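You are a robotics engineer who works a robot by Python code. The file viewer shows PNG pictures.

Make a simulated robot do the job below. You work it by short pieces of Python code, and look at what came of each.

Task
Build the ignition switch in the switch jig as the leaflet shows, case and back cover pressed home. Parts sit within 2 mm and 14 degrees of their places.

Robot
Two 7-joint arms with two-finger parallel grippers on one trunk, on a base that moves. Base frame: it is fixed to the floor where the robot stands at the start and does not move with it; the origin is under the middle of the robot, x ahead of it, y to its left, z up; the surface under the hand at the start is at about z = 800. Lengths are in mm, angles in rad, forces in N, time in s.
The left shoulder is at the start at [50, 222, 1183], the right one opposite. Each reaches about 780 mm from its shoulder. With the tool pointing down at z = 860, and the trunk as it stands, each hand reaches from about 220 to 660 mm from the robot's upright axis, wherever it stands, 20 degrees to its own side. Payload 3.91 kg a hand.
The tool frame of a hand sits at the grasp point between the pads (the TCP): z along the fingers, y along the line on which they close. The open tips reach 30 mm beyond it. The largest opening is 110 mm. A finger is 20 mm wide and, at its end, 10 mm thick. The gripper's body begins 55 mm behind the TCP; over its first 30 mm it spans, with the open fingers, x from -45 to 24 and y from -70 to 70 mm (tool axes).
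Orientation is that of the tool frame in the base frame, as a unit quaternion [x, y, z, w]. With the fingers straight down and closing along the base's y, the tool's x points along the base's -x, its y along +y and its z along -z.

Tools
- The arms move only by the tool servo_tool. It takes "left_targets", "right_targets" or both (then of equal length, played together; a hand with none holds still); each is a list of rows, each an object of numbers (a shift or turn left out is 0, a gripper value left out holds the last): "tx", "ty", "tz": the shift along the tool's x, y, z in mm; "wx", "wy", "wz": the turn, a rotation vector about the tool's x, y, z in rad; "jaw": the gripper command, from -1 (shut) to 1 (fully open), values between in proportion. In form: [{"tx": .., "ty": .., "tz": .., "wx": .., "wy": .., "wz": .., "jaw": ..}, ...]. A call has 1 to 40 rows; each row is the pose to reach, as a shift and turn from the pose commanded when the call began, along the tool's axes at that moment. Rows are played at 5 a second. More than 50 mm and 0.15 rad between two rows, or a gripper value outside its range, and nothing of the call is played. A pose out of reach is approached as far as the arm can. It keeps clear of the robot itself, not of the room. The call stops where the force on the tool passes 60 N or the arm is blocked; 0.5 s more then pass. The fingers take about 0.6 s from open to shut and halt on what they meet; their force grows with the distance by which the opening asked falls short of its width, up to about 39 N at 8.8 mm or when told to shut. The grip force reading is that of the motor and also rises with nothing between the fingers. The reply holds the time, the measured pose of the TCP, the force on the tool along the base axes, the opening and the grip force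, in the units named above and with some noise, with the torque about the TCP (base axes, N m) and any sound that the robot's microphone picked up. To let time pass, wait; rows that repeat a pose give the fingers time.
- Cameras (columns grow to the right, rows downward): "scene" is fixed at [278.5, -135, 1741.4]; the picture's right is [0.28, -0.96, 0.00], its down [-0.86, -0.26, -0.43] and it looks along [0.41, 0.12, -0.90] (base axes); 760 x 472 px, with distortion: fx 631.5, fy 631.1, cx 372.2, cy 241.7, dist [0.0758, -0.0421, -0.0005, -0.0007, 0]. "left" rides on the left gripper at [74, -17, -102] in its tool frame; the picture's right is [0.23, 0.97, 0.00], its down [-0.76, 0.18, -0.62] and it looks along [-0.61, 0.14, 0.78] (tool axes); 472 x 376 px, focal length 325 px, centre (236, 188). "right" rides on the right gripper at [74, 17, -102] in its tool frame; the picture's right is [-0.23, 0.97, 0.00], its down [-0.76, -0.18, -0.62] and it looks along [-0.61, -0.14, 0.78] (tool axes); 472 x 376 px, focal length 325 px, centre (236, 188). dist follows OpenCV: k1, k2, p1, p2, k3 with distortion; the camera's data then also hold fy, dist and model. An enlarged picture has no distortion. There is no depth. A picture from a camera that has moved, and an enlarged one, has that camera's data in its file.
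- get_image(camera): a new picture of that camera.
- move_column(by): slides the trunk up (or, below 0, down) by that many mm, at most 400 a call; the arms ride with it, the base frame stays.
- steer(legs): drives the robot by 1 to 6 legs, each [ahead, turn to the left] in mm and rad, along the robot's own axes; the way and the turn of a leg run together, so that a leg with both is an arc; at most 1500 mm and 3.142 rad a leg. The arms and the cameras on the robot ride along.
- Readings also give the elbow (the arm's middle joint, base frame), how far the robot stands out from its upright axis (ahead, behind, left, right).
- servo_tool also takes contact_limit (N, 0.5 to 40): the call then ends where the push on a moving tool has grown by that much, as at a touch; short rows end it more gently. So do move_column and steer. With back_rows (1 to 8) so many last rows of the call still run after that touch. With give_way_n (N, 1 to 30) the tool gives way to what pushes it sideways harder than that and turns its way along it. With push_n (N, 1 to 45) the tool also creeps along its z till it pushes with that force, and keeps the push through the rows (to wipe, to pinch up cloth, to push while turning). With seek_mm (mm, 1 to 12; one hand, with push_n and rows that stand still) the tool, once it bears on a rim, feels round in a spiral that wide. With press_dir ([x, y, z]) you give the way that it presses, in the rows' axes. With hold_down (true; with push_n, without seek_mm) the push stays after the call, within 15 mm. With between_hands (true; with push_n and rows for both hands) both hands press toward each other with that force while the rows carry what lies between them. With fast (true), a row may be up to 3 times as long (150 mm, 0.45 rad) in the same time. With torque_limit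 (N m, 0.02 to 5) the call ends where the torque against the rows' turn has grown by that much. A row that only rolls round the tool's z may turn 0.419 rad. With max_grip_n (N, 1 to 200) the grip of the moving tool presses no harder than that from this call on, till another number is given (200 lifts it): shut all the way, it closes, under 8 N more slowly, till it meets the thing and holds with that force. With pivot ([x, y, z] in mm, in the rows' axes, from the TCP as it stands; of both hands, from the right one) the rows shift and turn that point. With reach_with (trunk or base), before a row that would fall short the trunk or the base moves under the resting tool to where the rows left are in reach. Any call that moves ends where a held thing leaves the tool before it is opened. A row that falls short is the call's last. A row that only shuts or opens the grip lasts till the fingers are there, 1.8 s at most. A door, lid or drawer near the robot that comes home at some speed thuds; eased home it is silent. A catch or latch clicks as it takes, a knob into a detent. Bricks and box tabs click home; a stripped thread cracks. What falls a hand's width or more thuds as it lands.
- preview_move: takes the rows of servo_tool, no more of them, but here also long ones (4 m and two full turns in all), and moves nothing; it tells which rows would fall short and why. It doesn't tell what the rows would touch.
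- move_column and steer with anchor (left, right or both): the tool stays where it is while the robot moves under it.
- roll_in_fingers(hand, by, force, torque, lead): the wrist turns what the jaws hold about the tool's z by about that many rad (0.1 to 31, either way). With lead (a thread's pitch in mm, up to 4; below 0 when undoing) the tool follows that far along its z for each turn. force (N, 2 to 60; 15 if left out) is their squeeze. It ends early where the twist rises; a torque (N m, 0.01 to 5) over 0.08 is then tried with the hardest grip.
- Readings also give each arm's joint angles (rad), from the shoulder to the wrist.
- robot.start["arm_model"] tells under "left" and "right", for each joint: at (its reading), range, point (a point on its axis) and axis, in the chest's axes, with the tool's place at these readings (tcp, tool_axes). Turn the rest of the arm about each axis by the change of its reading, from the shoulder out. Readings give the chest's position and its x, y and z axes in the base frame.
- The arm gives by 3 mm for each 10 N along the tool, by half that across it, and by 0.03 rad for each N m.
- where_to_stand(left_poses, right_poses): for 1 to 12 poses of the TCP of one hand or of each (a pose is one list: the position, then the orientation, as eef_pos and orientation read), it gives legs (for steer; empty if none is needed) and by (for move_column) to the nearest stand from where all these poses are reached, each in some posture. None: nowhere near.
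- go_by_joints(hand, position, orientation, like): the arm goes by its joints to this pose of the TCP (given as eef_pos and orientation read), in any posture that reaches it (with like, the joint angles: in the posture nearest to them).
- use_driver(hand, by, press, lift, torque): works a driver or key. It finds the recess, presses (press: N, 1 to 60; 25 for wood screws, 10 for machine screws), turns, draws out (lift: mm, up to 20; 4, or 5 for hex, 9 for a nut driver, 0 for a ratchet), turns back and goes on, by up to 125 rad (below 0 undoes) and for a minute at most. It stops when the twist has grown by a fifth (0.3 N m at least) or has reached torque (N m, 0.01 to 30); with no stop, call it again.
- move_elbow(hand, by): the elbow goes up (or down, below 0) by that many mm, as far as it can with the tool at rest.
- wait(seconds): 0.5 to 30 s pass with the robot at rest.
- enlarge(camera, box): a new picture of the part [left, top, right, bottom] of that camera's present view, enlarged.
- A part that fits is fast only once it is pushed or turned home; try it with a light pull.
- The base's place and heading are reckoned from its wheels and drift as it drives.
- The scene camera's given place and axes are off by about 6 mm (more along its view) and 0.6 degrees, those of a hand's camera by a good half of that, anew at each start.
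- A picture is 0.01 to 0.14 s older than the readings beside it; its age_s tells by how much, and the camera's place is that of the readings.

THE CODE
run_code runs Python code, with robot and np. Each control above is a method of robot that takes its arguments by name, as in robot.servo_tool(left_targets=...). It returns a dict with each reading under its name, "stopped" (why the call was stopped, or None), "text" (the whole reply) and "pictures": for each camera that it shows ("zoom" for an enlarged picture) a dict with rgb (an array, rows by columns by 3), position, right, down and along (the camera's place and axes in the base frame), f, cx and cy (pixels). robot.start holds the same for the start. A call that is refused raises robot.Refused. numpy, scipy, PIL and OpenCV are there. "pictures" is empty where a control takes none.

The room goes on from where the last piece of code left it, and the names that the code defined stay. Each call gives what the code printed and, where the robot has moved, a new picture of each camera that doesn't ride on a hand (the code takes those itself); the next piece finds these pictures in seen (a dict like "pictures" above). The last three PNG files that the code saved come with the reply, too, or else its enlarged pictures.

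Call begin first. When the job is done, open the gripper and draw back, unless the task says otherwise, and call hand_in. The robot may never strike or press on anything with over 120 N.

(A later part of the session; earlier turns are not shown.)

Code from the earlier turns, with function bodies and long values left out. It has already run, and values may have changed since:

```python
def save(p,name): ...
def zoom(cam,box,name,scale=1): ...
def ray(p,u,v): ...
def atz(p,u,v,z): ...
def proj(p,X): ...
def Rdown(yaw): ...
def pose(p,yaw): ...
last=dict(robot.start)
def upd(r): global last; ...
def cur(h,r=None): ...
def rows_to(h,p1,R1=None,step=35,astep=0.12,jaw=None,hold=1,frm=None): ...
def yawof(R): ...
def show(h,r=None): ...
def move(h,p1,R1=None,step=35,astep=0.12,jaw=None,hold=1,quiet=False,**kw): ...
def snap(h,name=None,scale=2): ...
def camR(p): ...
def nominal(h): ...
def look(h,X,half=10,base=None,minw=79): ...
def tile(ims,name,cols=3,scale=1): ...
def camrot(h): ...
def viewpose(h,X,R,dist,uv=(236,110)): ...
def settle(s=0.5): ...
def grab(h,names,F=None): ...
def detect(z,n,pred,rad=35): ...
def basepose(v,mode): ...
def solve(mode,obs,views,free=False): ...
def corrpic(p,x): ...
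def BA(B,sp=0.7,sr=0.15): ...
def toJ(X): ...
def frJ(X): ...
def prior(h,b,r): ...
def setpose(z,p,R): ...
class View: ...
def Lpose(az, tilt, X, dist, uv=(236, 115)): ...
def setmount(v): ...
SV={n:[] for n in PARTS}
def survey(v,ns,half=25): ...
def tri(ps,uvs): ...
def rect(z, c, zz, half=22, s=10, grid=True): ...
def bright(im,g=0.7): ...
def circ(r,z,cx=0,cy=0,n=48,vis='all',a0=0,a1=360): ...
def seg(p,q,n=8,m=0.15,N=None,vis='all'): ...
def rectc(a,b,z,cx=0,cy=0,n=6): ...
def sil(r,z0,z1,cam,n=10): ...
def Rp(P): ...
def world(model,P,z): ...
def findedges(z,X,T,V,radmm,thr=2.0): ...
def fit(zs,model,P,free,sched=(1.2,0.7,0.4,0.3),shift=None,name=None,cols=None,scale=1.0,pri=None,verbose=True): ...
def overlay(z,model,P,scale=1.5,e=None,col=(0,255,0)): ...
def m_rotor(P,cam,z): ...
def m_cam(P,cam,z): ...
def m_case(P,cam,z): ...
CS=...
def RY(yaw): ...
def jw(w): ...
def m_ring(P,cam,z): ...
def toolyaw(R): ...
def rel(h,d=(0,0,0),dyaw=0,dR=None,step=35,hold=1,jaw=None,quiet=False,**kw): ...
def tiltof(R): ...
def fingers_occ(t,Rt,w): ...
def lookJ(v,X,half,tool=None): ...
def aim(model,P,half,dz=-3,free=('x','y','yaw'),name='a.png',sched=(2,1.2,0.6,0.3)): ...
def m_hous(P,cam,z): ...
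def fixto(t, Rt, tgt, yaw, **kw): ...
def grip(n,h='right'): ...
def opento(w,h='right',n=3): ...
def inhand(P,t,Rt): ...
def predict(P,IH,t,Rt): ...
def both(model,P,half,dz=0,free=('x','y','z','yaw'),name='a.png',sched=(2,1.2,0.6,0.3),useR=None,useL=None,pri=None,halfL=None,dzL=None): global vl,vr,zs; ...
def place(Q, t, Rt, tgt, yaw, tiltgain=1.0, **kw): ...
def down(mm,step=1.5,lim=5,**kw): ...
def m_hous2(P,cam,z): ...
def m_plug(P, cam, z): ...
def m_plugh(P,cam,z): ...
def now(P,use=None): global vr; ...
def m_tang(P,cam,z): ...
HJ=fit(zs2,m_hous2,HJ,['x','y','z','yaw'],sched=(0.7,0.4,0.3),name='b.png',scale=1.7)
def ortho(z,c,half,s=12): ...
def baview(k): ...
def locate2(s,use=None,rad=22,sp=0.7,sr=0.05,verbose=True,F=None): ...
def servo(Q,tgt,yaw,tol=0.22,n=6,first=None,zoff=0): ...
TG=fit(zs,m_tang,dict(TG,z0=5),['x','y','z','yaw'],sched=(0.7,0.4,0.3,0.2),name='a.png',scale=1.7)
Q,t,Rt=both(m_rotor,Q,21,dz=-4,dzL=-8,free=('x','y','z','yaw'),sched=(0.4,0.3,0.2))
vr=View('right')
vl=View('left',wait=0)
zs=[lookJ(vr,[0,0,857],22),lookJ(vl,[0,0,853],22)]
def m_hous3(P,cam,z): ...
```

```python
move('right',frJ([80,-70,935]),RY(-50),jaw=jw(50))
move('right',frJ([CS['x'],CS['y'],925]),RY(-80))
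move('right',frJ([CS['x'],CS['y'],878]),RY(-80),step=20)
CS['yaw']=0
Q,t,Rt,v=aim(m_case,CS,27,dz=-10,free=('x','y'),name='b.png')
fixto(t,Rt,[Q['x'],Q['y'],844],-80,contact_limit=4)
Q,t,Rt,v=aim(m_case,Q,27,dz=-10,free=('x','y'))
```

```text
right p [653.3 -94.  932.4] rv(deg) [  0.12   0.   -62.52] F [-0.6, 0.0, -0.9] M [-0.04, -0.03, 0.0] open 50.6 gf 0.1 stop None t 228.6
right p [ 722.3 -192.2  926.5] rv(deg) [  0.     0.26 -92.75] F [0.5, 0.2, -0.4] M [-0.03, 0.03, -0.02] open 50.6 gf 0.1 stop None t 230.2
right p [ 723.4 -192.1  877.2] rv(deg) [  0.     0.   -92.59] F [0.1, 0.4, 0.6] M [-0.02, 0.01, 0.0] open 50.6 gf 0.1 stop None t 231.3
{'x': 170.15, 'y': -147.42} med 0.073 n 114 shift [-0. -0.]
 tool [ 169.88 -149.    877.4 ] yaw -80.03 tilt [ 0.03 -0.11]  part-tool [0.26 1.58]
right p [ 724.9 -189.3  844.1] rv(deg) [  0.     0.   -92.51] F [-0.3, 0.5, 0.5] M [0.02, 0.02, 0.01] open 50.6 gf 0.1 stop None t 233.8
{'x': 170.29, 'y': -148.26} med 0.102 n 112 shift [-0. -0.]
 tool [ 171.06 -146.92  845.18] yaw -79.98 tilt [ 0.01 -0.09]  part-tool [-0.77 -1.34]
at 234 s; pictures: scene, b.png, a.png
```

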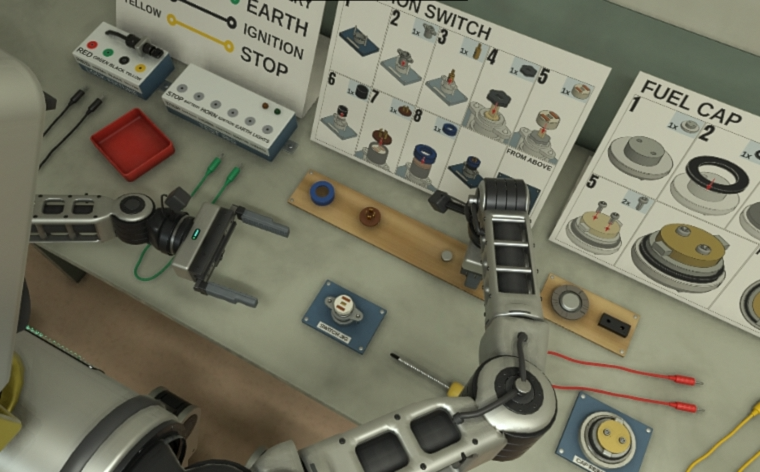

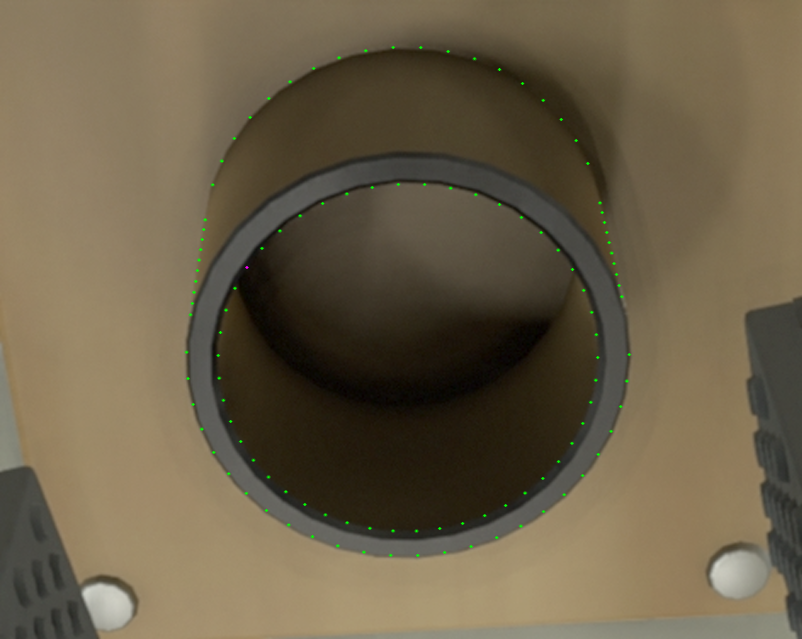

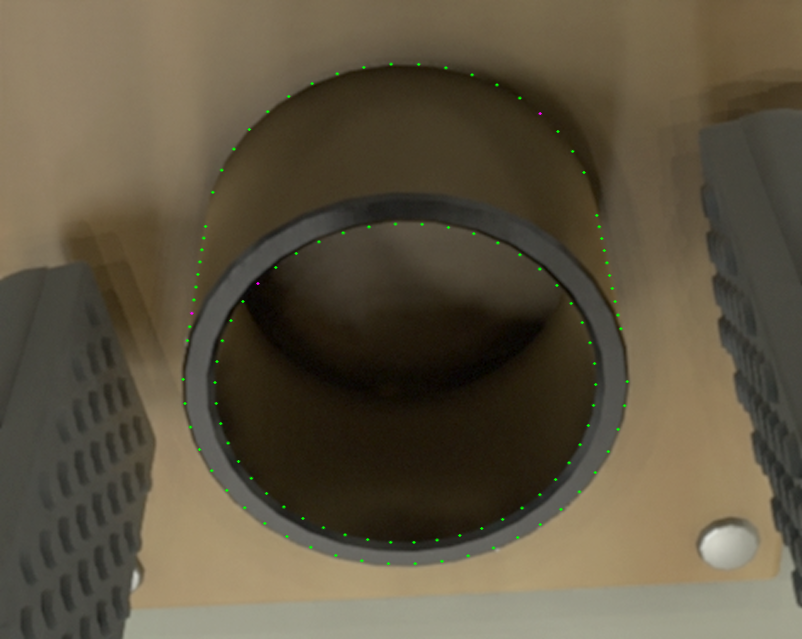

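```python
rel('right',(-0.6,-1.0,-1),quiet=True)
upd(robot.servo_tool(right_targets=[dict(jaw=jw(w)) for w in (45,41,41)]))
grip(30)
Q2,t,Rt,v=aim(m_case,Q,27,dz=-10,free=('x','y'),name='b.png')
IH=inhand(Q2,t,Rt); print(IH['off'])
assert 31<last['right_opening']<38
rel('right',(0,0,15),step=8); rel('right',(0,0,70))
move('right',frJ([0,0,928]),RY(-80),step=25)
move('right',frJ([0,0,908]),RY(-80),step=10)
Q,t,Rt=both(m_case,Q2,27,dz=-10,dzL=-14,free=('x','y','z','ax','ay'),sched=(0.8,0.5,0.3,0.2))
```

```text
right p [ 723.7 -191.1  843.2] rv(deg) [  0.     0.   -92.59] F [0.9, 0.8, 0.0] M [-0.01, -0.02, 0.03] open 35.1 gf 26.8 stop None t 236.9
right p [ 723.7 -191.   843.3] rv(deg) [  0.     0.   -92.59] F [0.3, -0.2, -0.4] M [-0.01, -0.01, 0.01] open 35.1 gf 26.2 stop None t 237.5
{'x': 169.75, 'y': -148.96} med 0.132 n 99 shift [-0. -0.]
 tool [ 169.84 -148.26  843.83] yaw -80.05 tilt [ 0.08 -0.13]  part-tool [-0.09 -0.71]
[-0.69 -0.24 13.63]
right p [ 724.3 -191.6  859. ] rv(deg) [  0.13  -0.13 -92.59] F [0.5, 0.4, 0.0] M [-0.02, -0.01, -0.01] open 35.1 gf 26.9 stop None t 238.9
right p [ 725.9 -190.8  930.1] rv(deg) [  0.     0.   -92.59] F [0.0, -0.8, 0.4] M [0.01, -0.01, 0.0] open 35.1 gf 27.0 stop None t 239.8
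right p [590.  -10.6 927.7] rv(deg) [ -0.13  -0.13 -92.59] F [0.0, 0.6, 0.0] M [0.01, -0.01, 0.02] open 35.1 gf 26.2 stop None t 242.1
right p [590.3 -10.3 907. ] rv(deg) [  0.     0.   -92.59] F [-0.6, 0.0, -0.2] M [0.01, 0.03, 0.0] open 35.1 gf 26.4 stop None t 242.9
 loc right good 6 of 6 dp [ 0.35  0.55 -0.05] dr [ 0.   -0.   -0.03] {}
 loc left good 9 of 9 dp [0.13 0.26 0.  ] dr [-0.04 -0.01 -0.03] {}
 pred {'x': -0.22, 'y': -0.77, 'z': 892.81, 'yaw': 0.02, 'ax': -0.01, 'ay': 0.04}
{'x': -0.2, 'y': -0.34, 'z': 893.37, 'ax': -0.63, 'ay': 0.11} med 0.064 n 188 shift [ 0. -0.  0. -0.]
 tool [ -0.12  -0.06 906.44] yaw -80.03 tilt [ 0.07 -0.09] off [-0.28 -0.14 13.06]
at 243 s; pictures: scene, b.png, a.png
```

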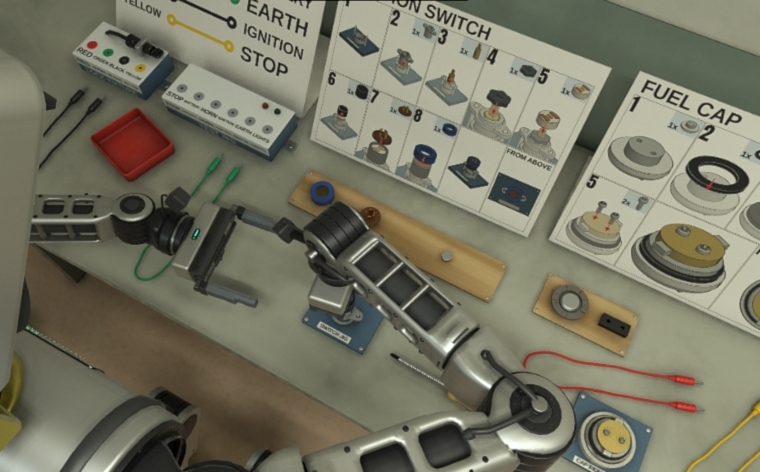

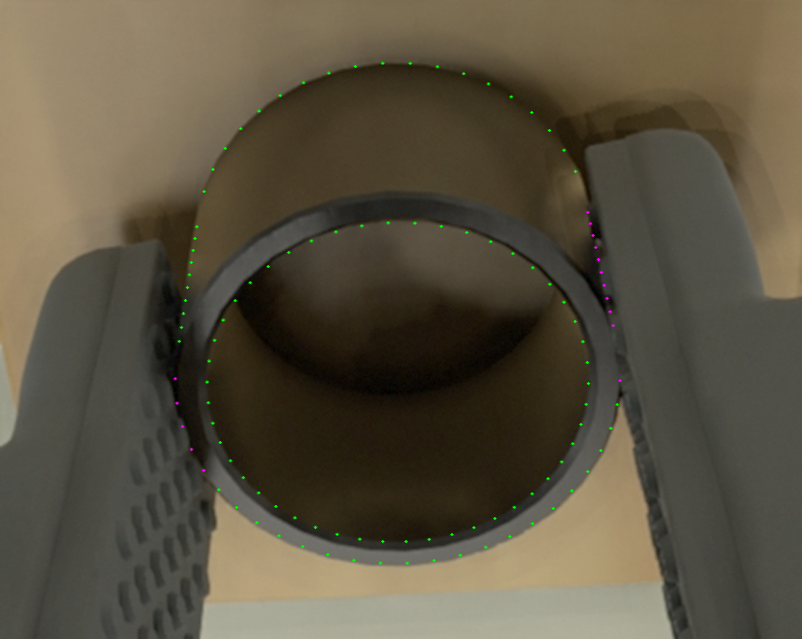

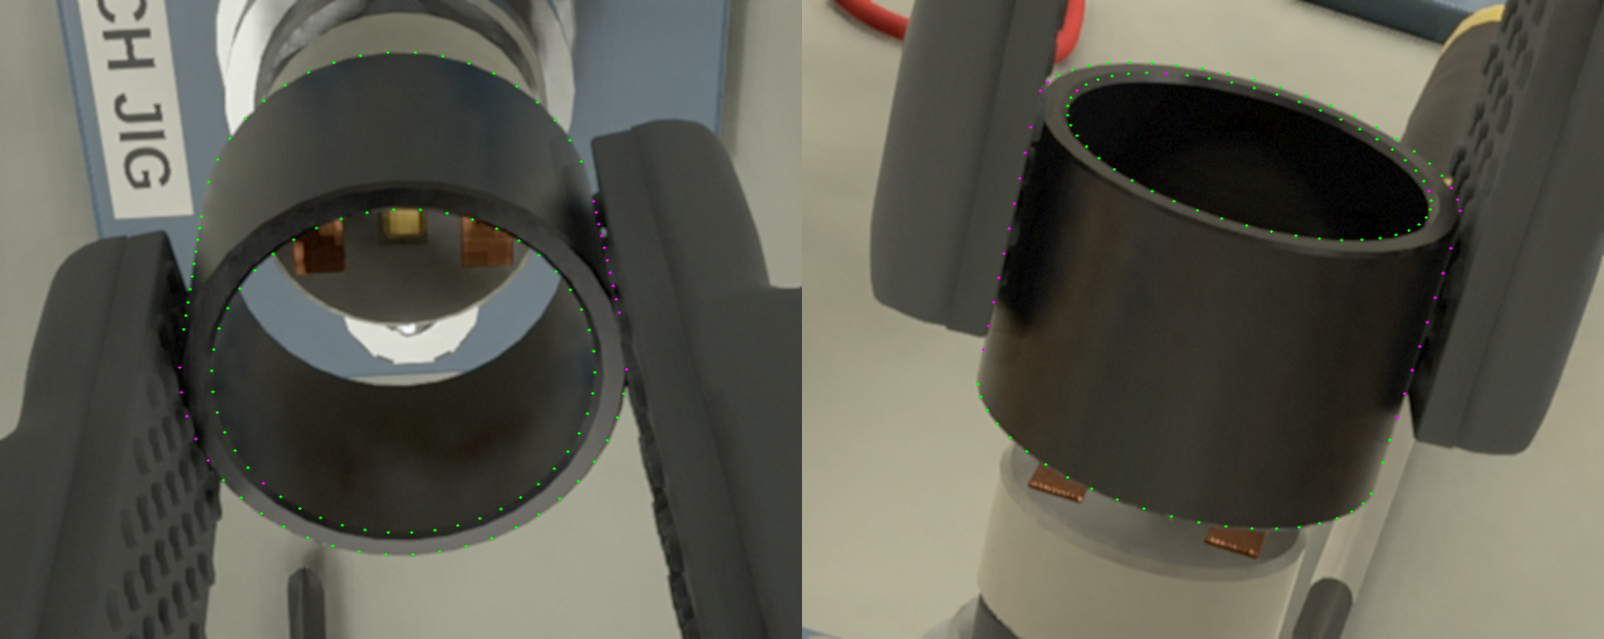

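```python
Q['ax']=-0.3; Q['y']-=0.05; IH=inhand(Q,t,Rt)
tg=[0.35,0.0]
place(Q,t,Rt,tg+[889],None,tiltgain=0.7,step=2,contact_limit=3)
Q,t,Rt=now(Q)
rel('right',(tg[0]-Q['x'],tg[1]-Q['y'],872-Q['z']),step=1.5,contact_limit=3)
Q,t,Rt=servo(Q,tg+[872],None,tol=0.3,n=4,zoff=-24)
Q,t,Rt=both(m_case,Q,27,dz=-10,dzL=-16,free=('x','y','z'),sched=(0.4,0.3,0.2))
```

```text
step [ 0.53  0.34 -4.37] [ 0.21 -0.08  0.  ]
right p [589.5 -10.2 902.2] rv(deg) [  0.     0.   -92.59] F [-0.8, -0.3, 0.0] M [-0.01, -0.03, 0.02] open 35.1 gf 26.3 stop None t 244.4
 loc right good 6 of 6 dp [-0.19  0.45  0.49] dr [ 0.    0.01 -0.  ] {}
 now {'x': -0.21, 'y': -0.41, 'z': 889.58, 'yaw': 0.0, 'ax': -0.38, 'ay': 0.1}
right p [590.5  -9.7 884.6] rv(deg) [  0.     0.   -92.59] F [1.0, 0.1, 0.2] M [0.0, -0.02, 0.06] open 35.1 gf 26.4 stop None t 247.9
 loc right good 6 of 6 dp [-0.1   0.61 -0.09] dr [0.01 0.   0.01] {}
 now {'x': 0.12, 'y': 0.58, 'z': 871.77, 'yaw': -0.01, 'ax': -0.36, 'ay': 0.15}
  err [ 0.29 -0.43  0.23] 0
 loc right good 6 of 6 dp [ 0.62  0.1  -0.11] dr [-0.01 -0.01 -0.03] {}
 now {'x': 0.66, 'y': -0.34, 'z': 871.89, 'yaw': 0.03, 'ax': -0.32, 'ay': 0.11}
  err [-0.26  0.47  0.11] 0
 loc right good 6 of 6 dp [0.03 1.03 0.11] dr [ 0.    0.   -0.02] {}
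 now {'x': 0.01, 'y': 0.61, 'z': 871.79, 'yaw': 0.04, 'ax': -0.34, 'ay': 0.05}
  err [ 0.37 -0.46  0.21] 0
 loc right good 6 of 6 dp [-0.4   0.32  0.11] dr [-0.    0.01 -0.02] {}
 now {'x': 0.24, 'y': -0.05, 'z': 872.31, 'yaw': -0.01, 'ax': -0.28, 'ay': 0.05}
  err [ 0.13  0.16 -0.31] 0
 loc right good 6 of 6 dp [-0.4   0.28  0.12] dr [-0.    0.01 -0.02] {}
 loc left good 9 of 9 dp [ 0.11  0.2  -0.06] dr [-0.05 -0.01 -0.03] {}
 pred {'x': 0.23, 'y': 0.02, 'z': 872.31, 'yaw': -0.01, 'ax': -0.28, 'ay': 0.05}
{'x': 0.25, 'y': 0.12, 'z': 872.39} med 0.076 n 184 shift [ 0. -0.  0. -0.]
 tool [  0.29   0.34 885.38] yaw -80.05 tilt [ 0.09 -0.15] off [-0.22 -0.11 12.99]
at 253 s; pictures: scene, a.png
```

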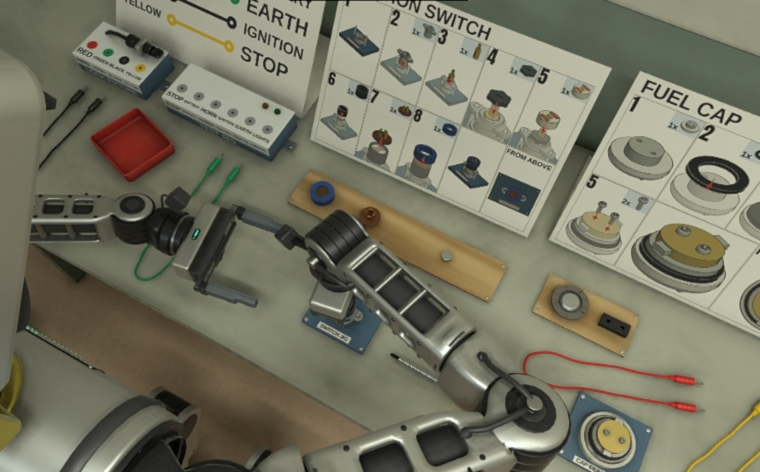

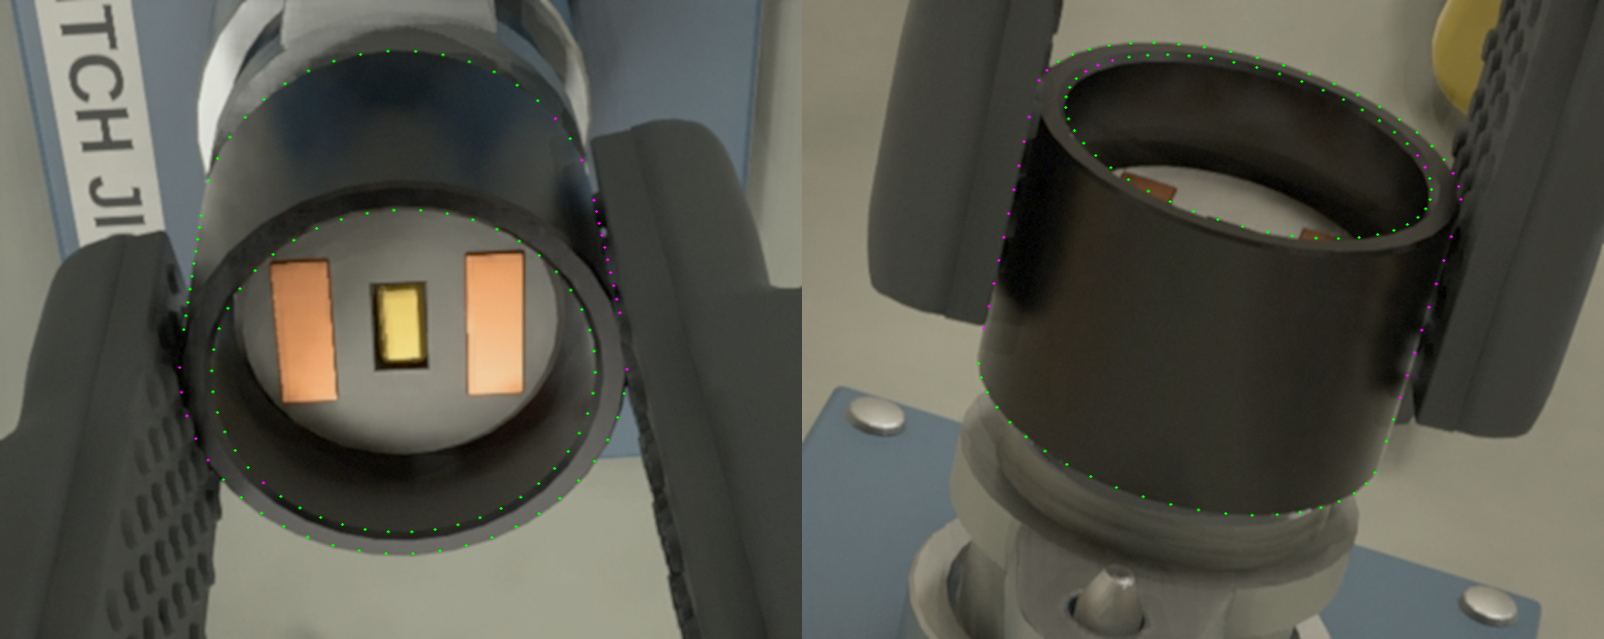

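```python
IH=inhand(Q,t,Rt)
r=down(9,step=0.5,lim=5)
Q,t,Rt=both(m_case,Q,27,dz=-10,dzL=-16,free=('x','y','z'),sched=(0.5,0.3,0.2)); show('right')
```

```text
right p [591.4  -9.9 877.3] rv(deg) [  0.     0.   -92.59] F [-0.4, -0.2, 0.2] M [0.02, -0.03, 0.0] open 35.1 gf 26.7 stop stopped in row 19 (right hand): the force on the tool changed by as much as was asked; the commanded pose now lies on the row's line, as far along as the tool got t 257.1
   ['heard: snap', "stopped in row 19 (right hand): the force on the tool changed by as much as was asked; the commanded pose now lies on the row's line, as far along as the tool got"]
 loc right good 5 of 5 dp [-0.13  0.93  0.66] dr [0.01 0.01 0.  ] {}
 loc left good 9 of 9 dp [ 0.05  0.13 -0.09] dr [-0.02 -0.03 -0.02] {}
 pred {'x': 0.42, 'y': 0.25, 'z': 865.66, 'yaw': -0.02, 'ax': -0.3, 'ay': 0.1}
{'x': 0.42, 'y': 0.29, 'z': 865.65} med 0.14 n 180 shift [ 0. -0.  0. -0.]
 tool [  0.47   0.48 878.65] yaw -80.07 tilt [ 0.07 -0.1 ] off [-0.19 -0.11 13.01]
right p [591.4  -9.9 877.3] rv(deg) [  0.     0.   -92.59] F [0.6, -0.5, 0.3] M [0.04, 0.0, 0.01] open 35.1 gf 26.7 stop None t 257.7
at 258 s; pictures: scene, a.png
```

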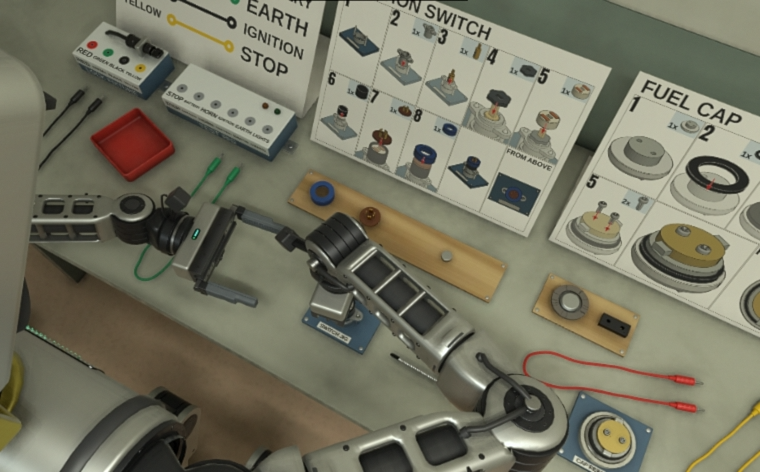

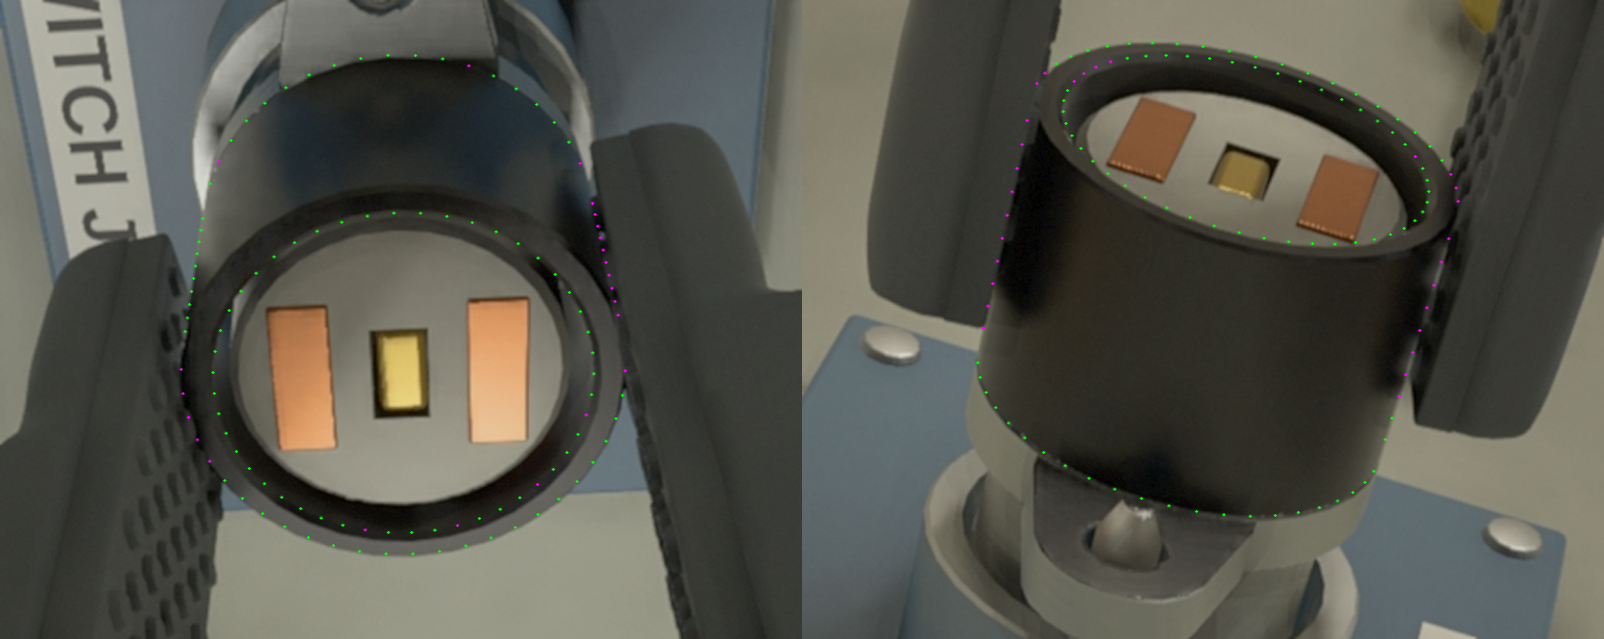

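```python
r=down(7,step=0.7,lim=18)
Q,t,Rt=both(m_case,Q,27,dz=-10,dzL=-16,free=('x','y','z'),sched=(0.8,0.5,0.3,0.2),name=None); show('right')
upd(robot.servo_tool(right_targets=[dict(jaw=jw(w)) for w in (40,46,52,52)])); show('right')
rel('right',(0,0,35),step=15)
move('right',frJ([-10,0,930]),RY(-15))
vr=View('right'); vl=View('left',wait=0)
zs=[lookJ(vr,[0,0,855],26),lookJ(vl,[0,0,850],26)]
CSJ=fit(zs,m_case,dict(Q,ax=0,ay=0),['x','y','z','ax','ay'],sched=(0.6,0.4,0.3,0.2),name='a.png',scale=1.7)
```

```text
right p [591.5  -9.7 877.2] rv(deg) [  0.    -0.26 -92.51] F [-2.7, -1.6, 16.3] M [-0.07, 0.17, -0.03] open 35.1 gf 26.4 stop None t 260.0
 loc right good 5 of 5 dp [-0.06  0.97  0.71] dr [ 0.    0.01 -0.  ] {}
 loc left good 9 of 9 dp [ 0.23  0.4  -1.28] dr [-0.01 -0.01 -0.03] {}
 pred {'x': 0.5, 'y': 0.5, 'z': 865.62, 'yaw': 0.02, 'ax': -0.41, 'ay': -0.0}
{'x': 0.51, 'y': 0.75, 'z': 866.11} med 0.099 n 178 shift [ 0.   -0.    0.   -0.46]
 tool [  0.53   0.74 878.61] yaw -80.03 tilt [-0.04 -0.2 ] off [ 0.03 -0.05 12.5 ]
right p [591.5  -9.7 877.2] rv(deg) [  0.    -0.26 -92.51] F [-4.0, -1.8, 16.5] M [-0.05, 0.13, -0.05] open 35.1 gf 26.4 stop None t 260.6
right p [590.  -10.6 878.3] rv(deg) [ -0.13   0.   -92.59] F [0.5, 0.1, -0.3] M [0.02, 0.01, 0.01] open 51.7 gf 0.1 stop None t 262.6
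right p [590.  -10.5 906.5] rv(deg) [ -0.13   0.   -92.59] F [-0.7, 0.3, 0.4] M [-0.02, 0.03, -0.01] open 51.7 gf 0.1 stop None t 263.7
right p [581.5  -6.6 929.9] rv(deg) [  0.12  -0.23 -27.29] F [0.0, -0.2, 0.2] M [0.0, -0.03, -0.01] open 51.7 gf 0.1 stop None t 266.3
 loc right good 10 of 10 dp [-0.06  0.06 -0.06] dr [ 0.01  0.   -0.05] {}
 loc left good 9 of 9 dp [-0.71  1.01  0.08] dr [-0.01  0.   -0.01] {}
{'x': 0.59, 'y': 0.64, 'z': 865.61, 'ax': -0.64, 'ay': 0.01} med 0.066 n 217 shift [ 0.23 -0.    0.   -0.  ]
at 267 s; pictures: scene, a.png
```

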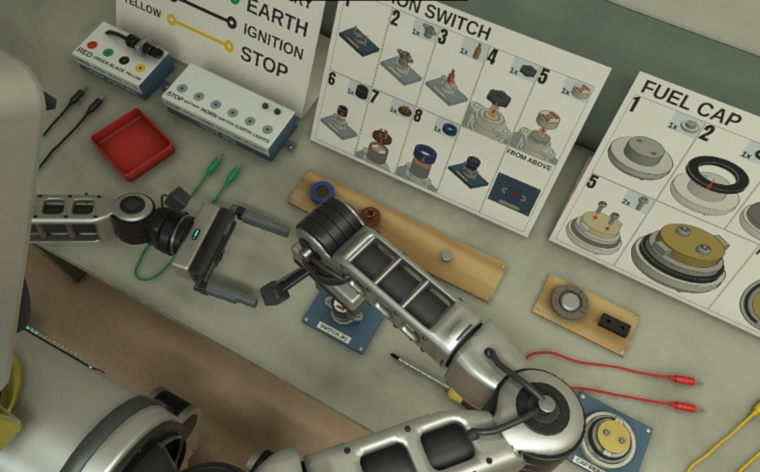

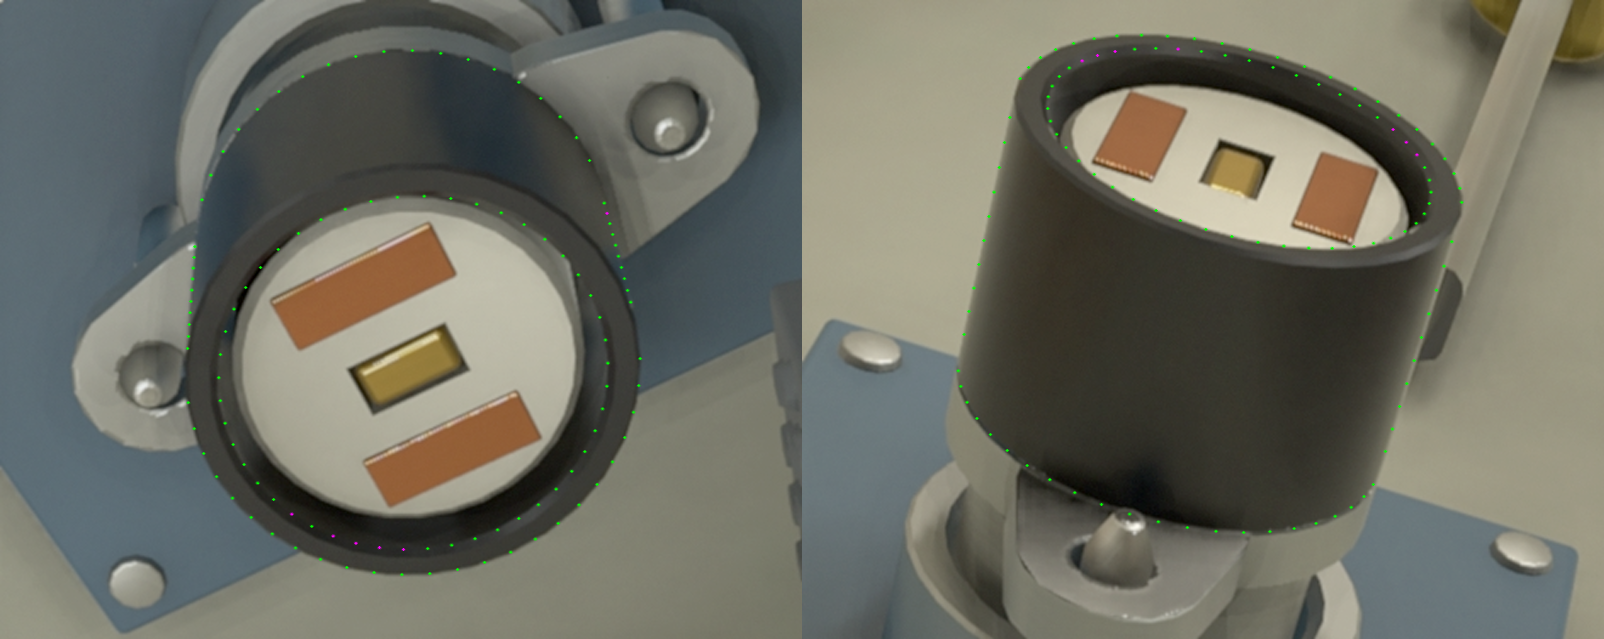

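```python
def m_term(P,cam,z):
    out=[circ(P['r'],-0.2,vis='far'),circ(P['r'],P['zb'],vis='near')]+sil(P['r'],P['zb']+0.4,-0.4,cam,3)
    w=P['w']/2
    for k in range(4):
        c,s=np.cos(k*np.pi/2),np.sin(k*np.pi/2); f=lambda a,b,h:(a*c-b*s,a*s+b*c,h)
        sg=1 if (cam[0]*c+cam[1]*s)>P['d'] else -1
        out.append(seg(f(P['d']-sg*P['t']/2,-w,P['h']),f(P['d']-sg*P['t']/2,w,P['h']),6))
        sb=1 if (-cam[0]*s+cam[1]*c)>0 else -1
        out.append(seg(f(P['d']+sg*P['t']/2,-sb*w,0),f(P['d']+sg*P['t']/2,-sb*w,P['h']),5,0.3))
        out.append(seg(f(P['d']-sg*P['t']/2,sb*w,0),f(P['d']-sg*P['t']/2,sb*w,P['h']),5,0.3))
    return out
zl=lookJ(vl,[169,48,820],26)
move('right',frJ([110,40,935]),RY(-15),jaw=jw(52))
move('right',frJ([120,48,905]),RY(0))
v=View('right',loc=False); z1=lookJ(v,[169,48,820],26)
move('right',frJ([169,48,905]),RY(-76))
v=View('right',loc=False); z2=lookJ(v,[169,48,820],26)
TE=dict(x=169.8,y=48.3,z=819.5,yaw=14,r=17.9,zb=-3.5,w=6.3,d=7,t=1.1,h=12)
TE=fit([zl,SV['term'][0],z1,z2],m_term,TE,['x','y','z','yaw','r','zb','w','d','h'],shift=[.4,.2,.7,.7],name='a.png',scale=1.6,sched=(1.5,1.0,0.6,0.4,0.3))
```

```text
right p [706.6   5.2 936.3] rv(deg) [  0.     0.23 -27.41] F [0.2, -0.6, -0.7] M [0.03, 0.01, 0.02] open 51.7 gf 0.1 stop None t 268.1
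right p [717.6   9.  903.5] rv(deg) [ -0.11  -0.23 -12.97] F [0.2, 0.6, 0.1] M [0.03, -0.01, 0.0] open 51.7 gf 0.0 stop None t 269.2
right p [764.5   2.1 904. ] rv(deg) [ -0.13   0.25 -88.54] F [0.1, 0.2, -0.5] M [-0.02, 0.0, 0.0] open 51.7 gf 0.1 stop None t 272.6
{'x': 170.5, 'y': 48.19, 'z': 819.29, 'yaw': 14.79, 'r': 17.99, 'zb': -4.13, 'w': 5.94, 'd': 6.83, 'h': 10.25} med 0.05 n 394 shift [-0.58  0.13 -0.01  0.03  0.39 -0.5   0.96  0.34]
at 273 s; pictures: scene, a.png
```

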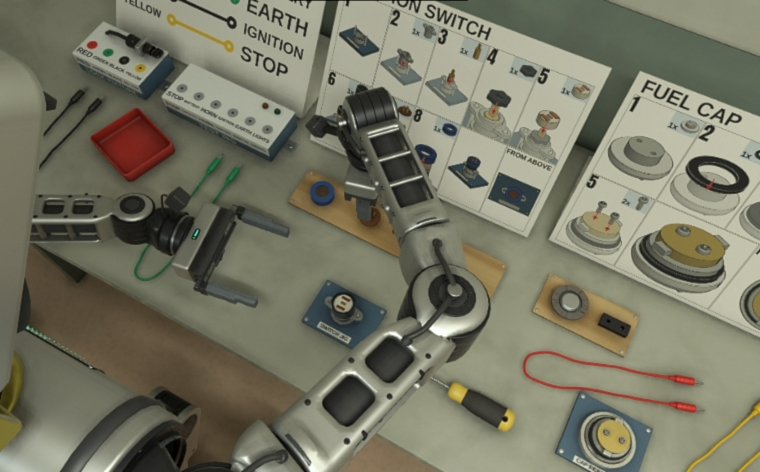

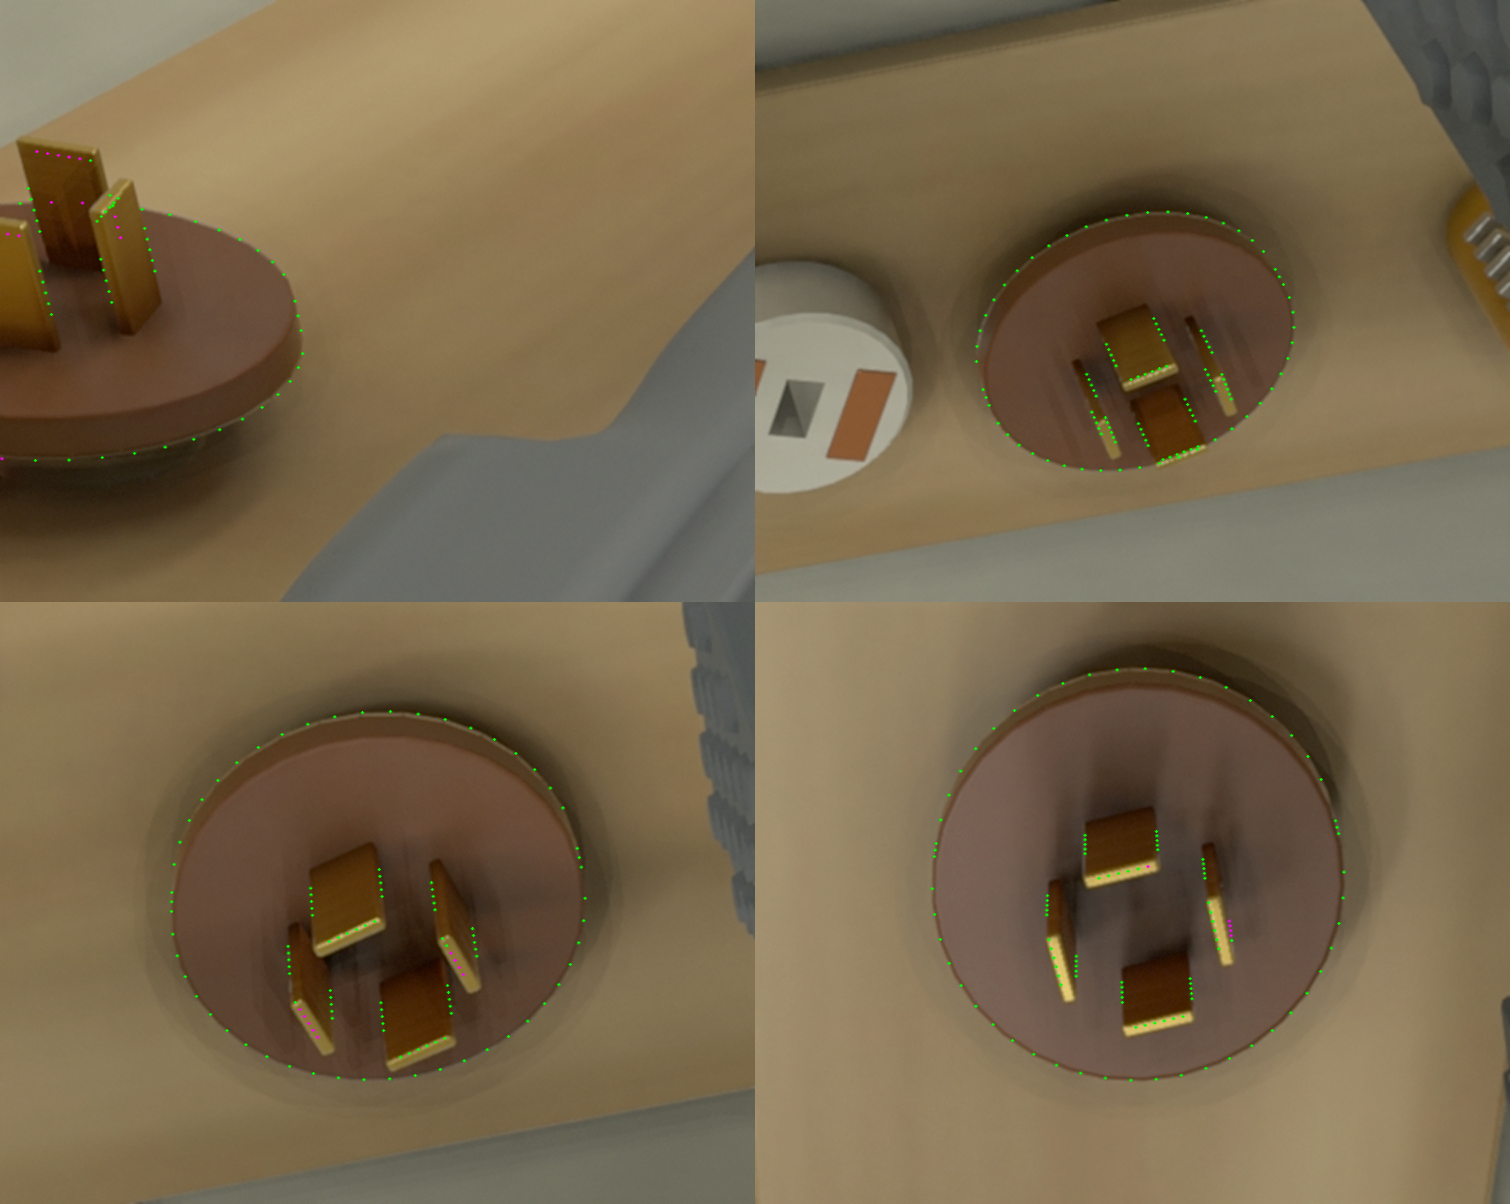

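```python
TE.update(h=12,w=6.2,d=7,yaw=14.8)
move('right',frJ([TE['x'],TE['y'],872]),RY(TE['yaw']-90),jaw=jw(42),step=20)
Q,t,Rt,v=aim(m_term,TE,24,dz=0,name='b.png')
fixto(t,Rt,[Q['x'],Q['y'],851.2],Q['yaw']-90,contact_limit=4)
Q,t,Rt,v=aim(m_term,Q,24,dz=0)
```

```text
right p [768.6  -0.4 871.8] rv(deg) [  0.     0.25 -87.73] F [0.3, 0.8, 0.3] M [-0.02, -0.04, 0.0] open 41.9 gf 0.2 stop None t 273.9
{'x': 170.27, 'y': 48.02, 'yaw': 15.58} med 0.061 n 106 shift [0. 0.]
 tool [172.71  48.25 871.85] yaw -75.18 tilt [0.13 0.15]  part-tool [-2.44 -0.23]
right p [765.8  -0.2 852.8] rv(deg) [  0.51  -0.13 -87.24] F [0.5, 0.6, -1.1] M [0.01, 0.01, -0.01] open 41.9 gf 0.1 stop None t 275.9
{'x': 169.66, 'y': 47.15, 'yaw': 15.35} med 0.072 n 112 shift [-0. -0.]
 tool [169.    47.52 853.17] yaw -74.62 tilt [ 0.37 -0.25]  part-tool [ 0.66 -0.36]
at 277 s; pictures: scene, b.png, a.png
```

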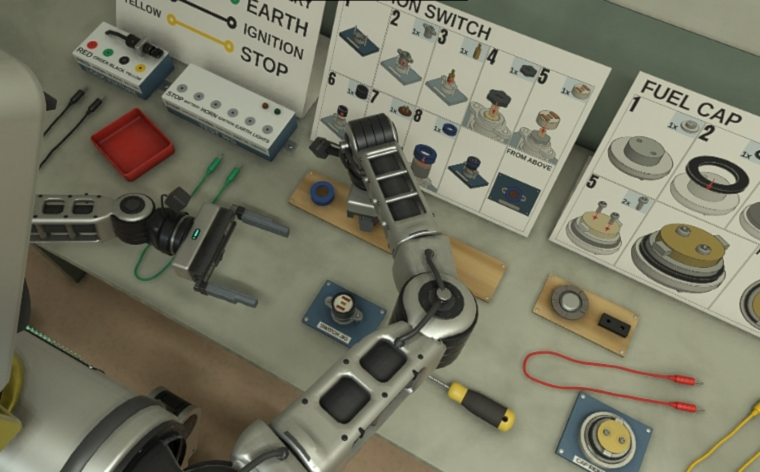

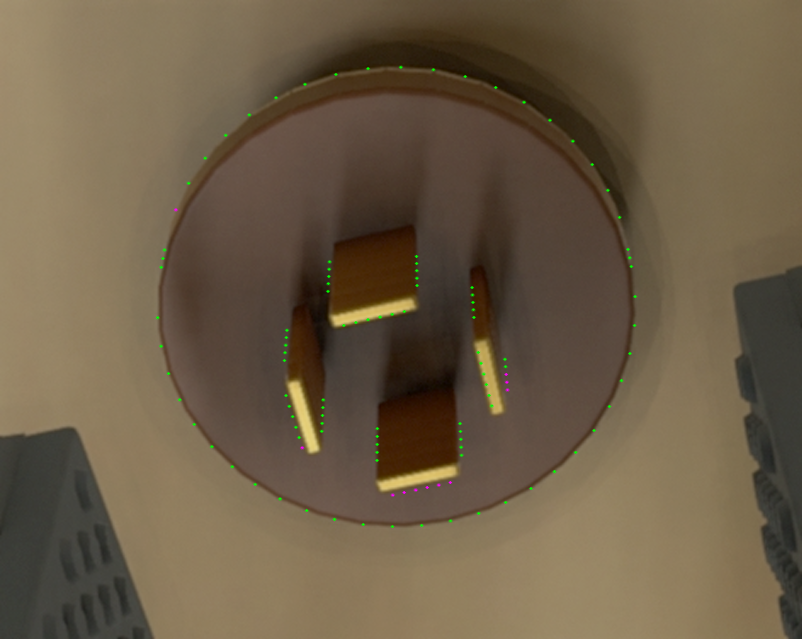

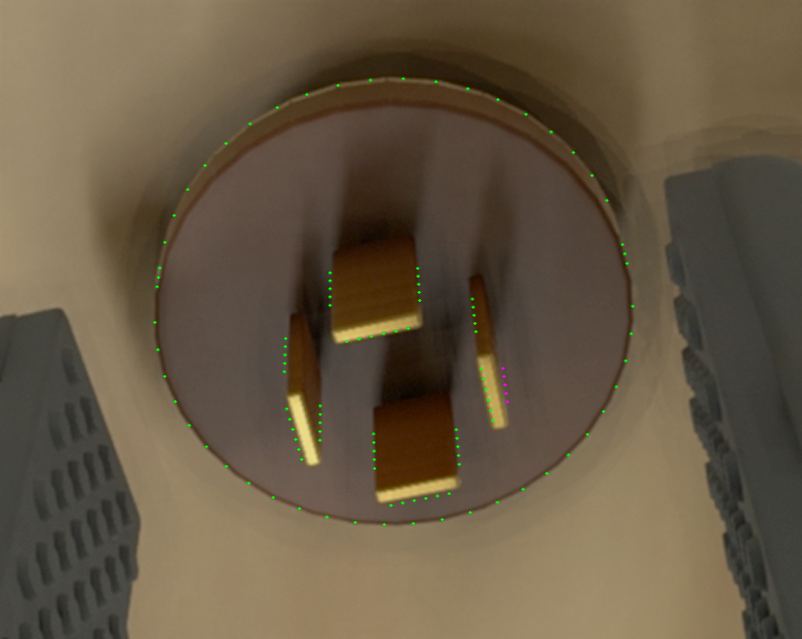

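```python
Q.update(h=11.5,d=6.85,w=6.0)
rel('right',(0.7,-0.2,-2),dR=(-0.25,0.15,0),quiet=True)
Q,t,Rt,v=aim(m_term,Q,24,dz=0,name=None)
upd(robot.servo_tool(right_targets=[dict(jaw=jw(w)) for w in (32,25,20,20)]))
grip(12)
Q2,t,Rt,v=aim(m_term,Q,24,dz=0,free=('x','y'))
Q2['yaw']=toolyaw(Rt)+90
IH=inhand(Q2,t,Rt); print(IH['off'])
vl=View('left',wait=0); tile([bright(lookJ(vl,[170,48,822],26)['rgb'])],'b.png',1,1.7)
```

```text
{'x': 170.33, 'y': 48.12, 'yaw': 14.93} med 0.036 n 113 shift [-0. -0.]
 tool [171.07  49.07 850.54] yaw -74.69 tilt [-0.33 -0.17]  part-tool [-0.74 -0.95]
right p [767.7   0.7 850.2] rv(deg) [ -0.25  -0.38 -87.24] F [0.0, -0.3, 0.0] M [0.04, -0.02, -0.01] open 14.2 gf 9.9 stop None t 280.4
right p [767.7   0.7 850.2] rv(deg) [ -0.25  -0.38 -87.24] F [0.4, -0.2, 0.4] M [-0.01, -0.03, -0.01] open 14.2 gf 10.9 stop None t 281.0
{'x': 171.04, 'y': 48.3} med 0.048 n 60 shift [-0. -0.]
 tool [171.06  49.12 850.54] yaw -74.69 tilt [-0.33 -0.16]  part-tool [-0.01 -0.82]
[-0.59 -0.27 31.25]
 loc left good 9 of 9 dp [-0.68  1.06  0.15] dr [-0.01 -0.01 -0.03] {}
at 282 s; pictures: scene, a.png, b.png
```

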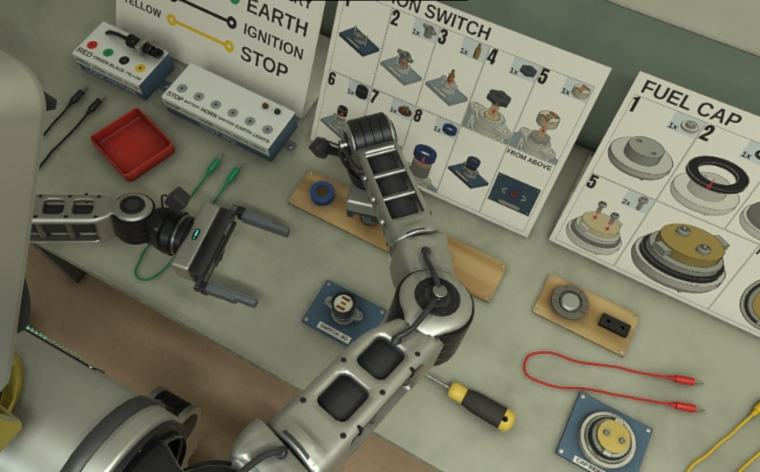

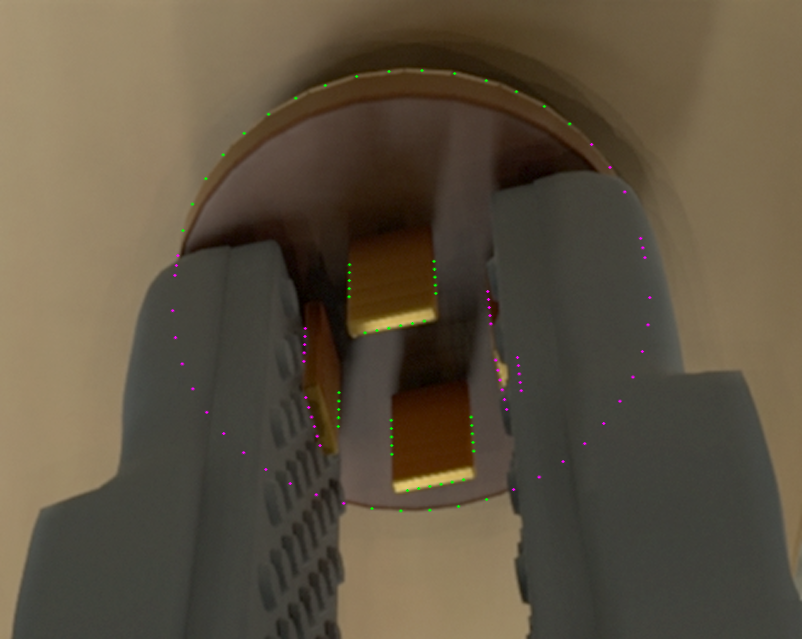

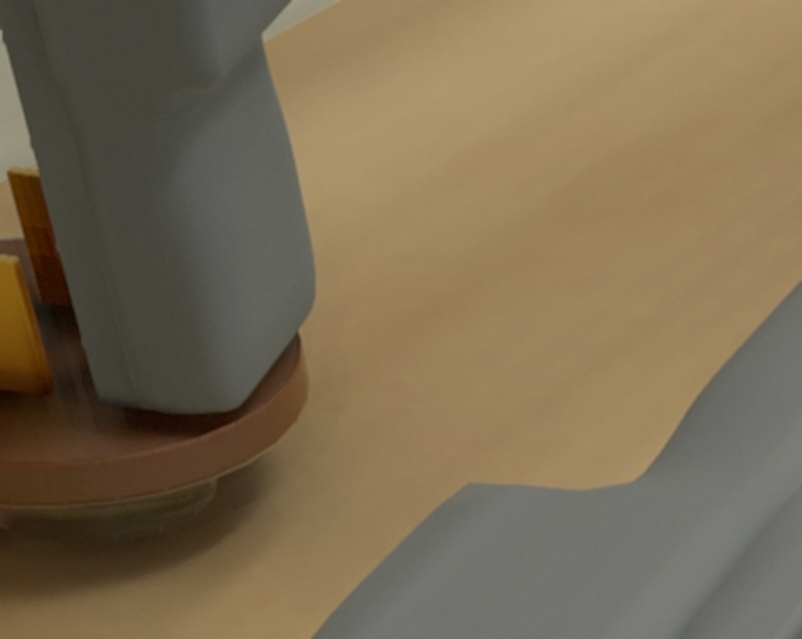

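```python
rel('right',(0,0,15),step=8); rel('right',(0,0,65))
move('right',frJ([90,0,932]),RY(-85),step=25)
move('right',frJ([0,0,930]),RY(-90),step=25)
move('right',frJ([0.5,1,912]),RY(-90),step=10)
Q,t,Rt=both(m_term,Q2,24,dz=0,dzL=-3,free=('x','y','z','yaw','ax','ay'),sched=(0.8,0.5,0.3,0.2))
```

```text
right p [766.3   0.7 864.8] rv(deg) [ -0.25  -0.38 -87.24] F [0.3, -0.5, 0.9] M [-0.02, -0.01, 0.0] open 14.2 gf 10.4 stop None t 282.5
right p [767.1  -0.4 931. ] rv(deg) [ -0.25  -0.38 -87.24] F [-0.2, -0.9, -0.4] M [0.03, 0.02, -0.01] open 14.2 gf 10.3 stop None t 283.2
right p [676.4 -28.7 931.4] rv(deg) [  0.     0.   -97.54] F [0.5, -0.3, -0.8] M [-0.03, 0.01, -0.01] open 14.2 gf 10.1 stop None t 284.6
right p [591.4 -11.8 930.7] rv(deg) [   0.      0.39 -102.5 ] F [-0.1, 0.1, 0.6] M [0.01, -0.02, 0.01] open 14.2 gf 10.5 stop None t 285.8
right p [591.9  -7.6 911.5] rv(deg) [  -0.13    0.   -102.5 ] F [0.2, 0.1, 0.3] M [-0.04, 0.0, -0.06] open 14.2 gf 10.7 stop None t 286.6
 loc right good 6 of 6 dp [-0.44 -0.37 -0.9 ] dr [-0.  0. -0.] {'r2': 2.0}
 loc left good 9 of 9 dp [-0.77  0.97 -0.  ] dr [-0.02  0.01 -0.01] {}
 pred {'x': 0.12, 'y': 2.03, 'z': 879.85, 'yaw': -0.07, 'ax': 0.35, 'ay': 0.08}
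{'x': 0.12, 'y': 2.24, 'z': 880.08, 'yaw': -0.33, 'ax': 0.45, 'ay': 0.2} med 0.053 n 123 shift [-0.01  0.   -0.01 -0.  ]
 tool [  0.39   2.63 911.1 ] yaw -90.07 tilt [-0.02  0.01] off [-0.38 -0.27 31.02]
at 287 s; pictures: scene, a.png
```

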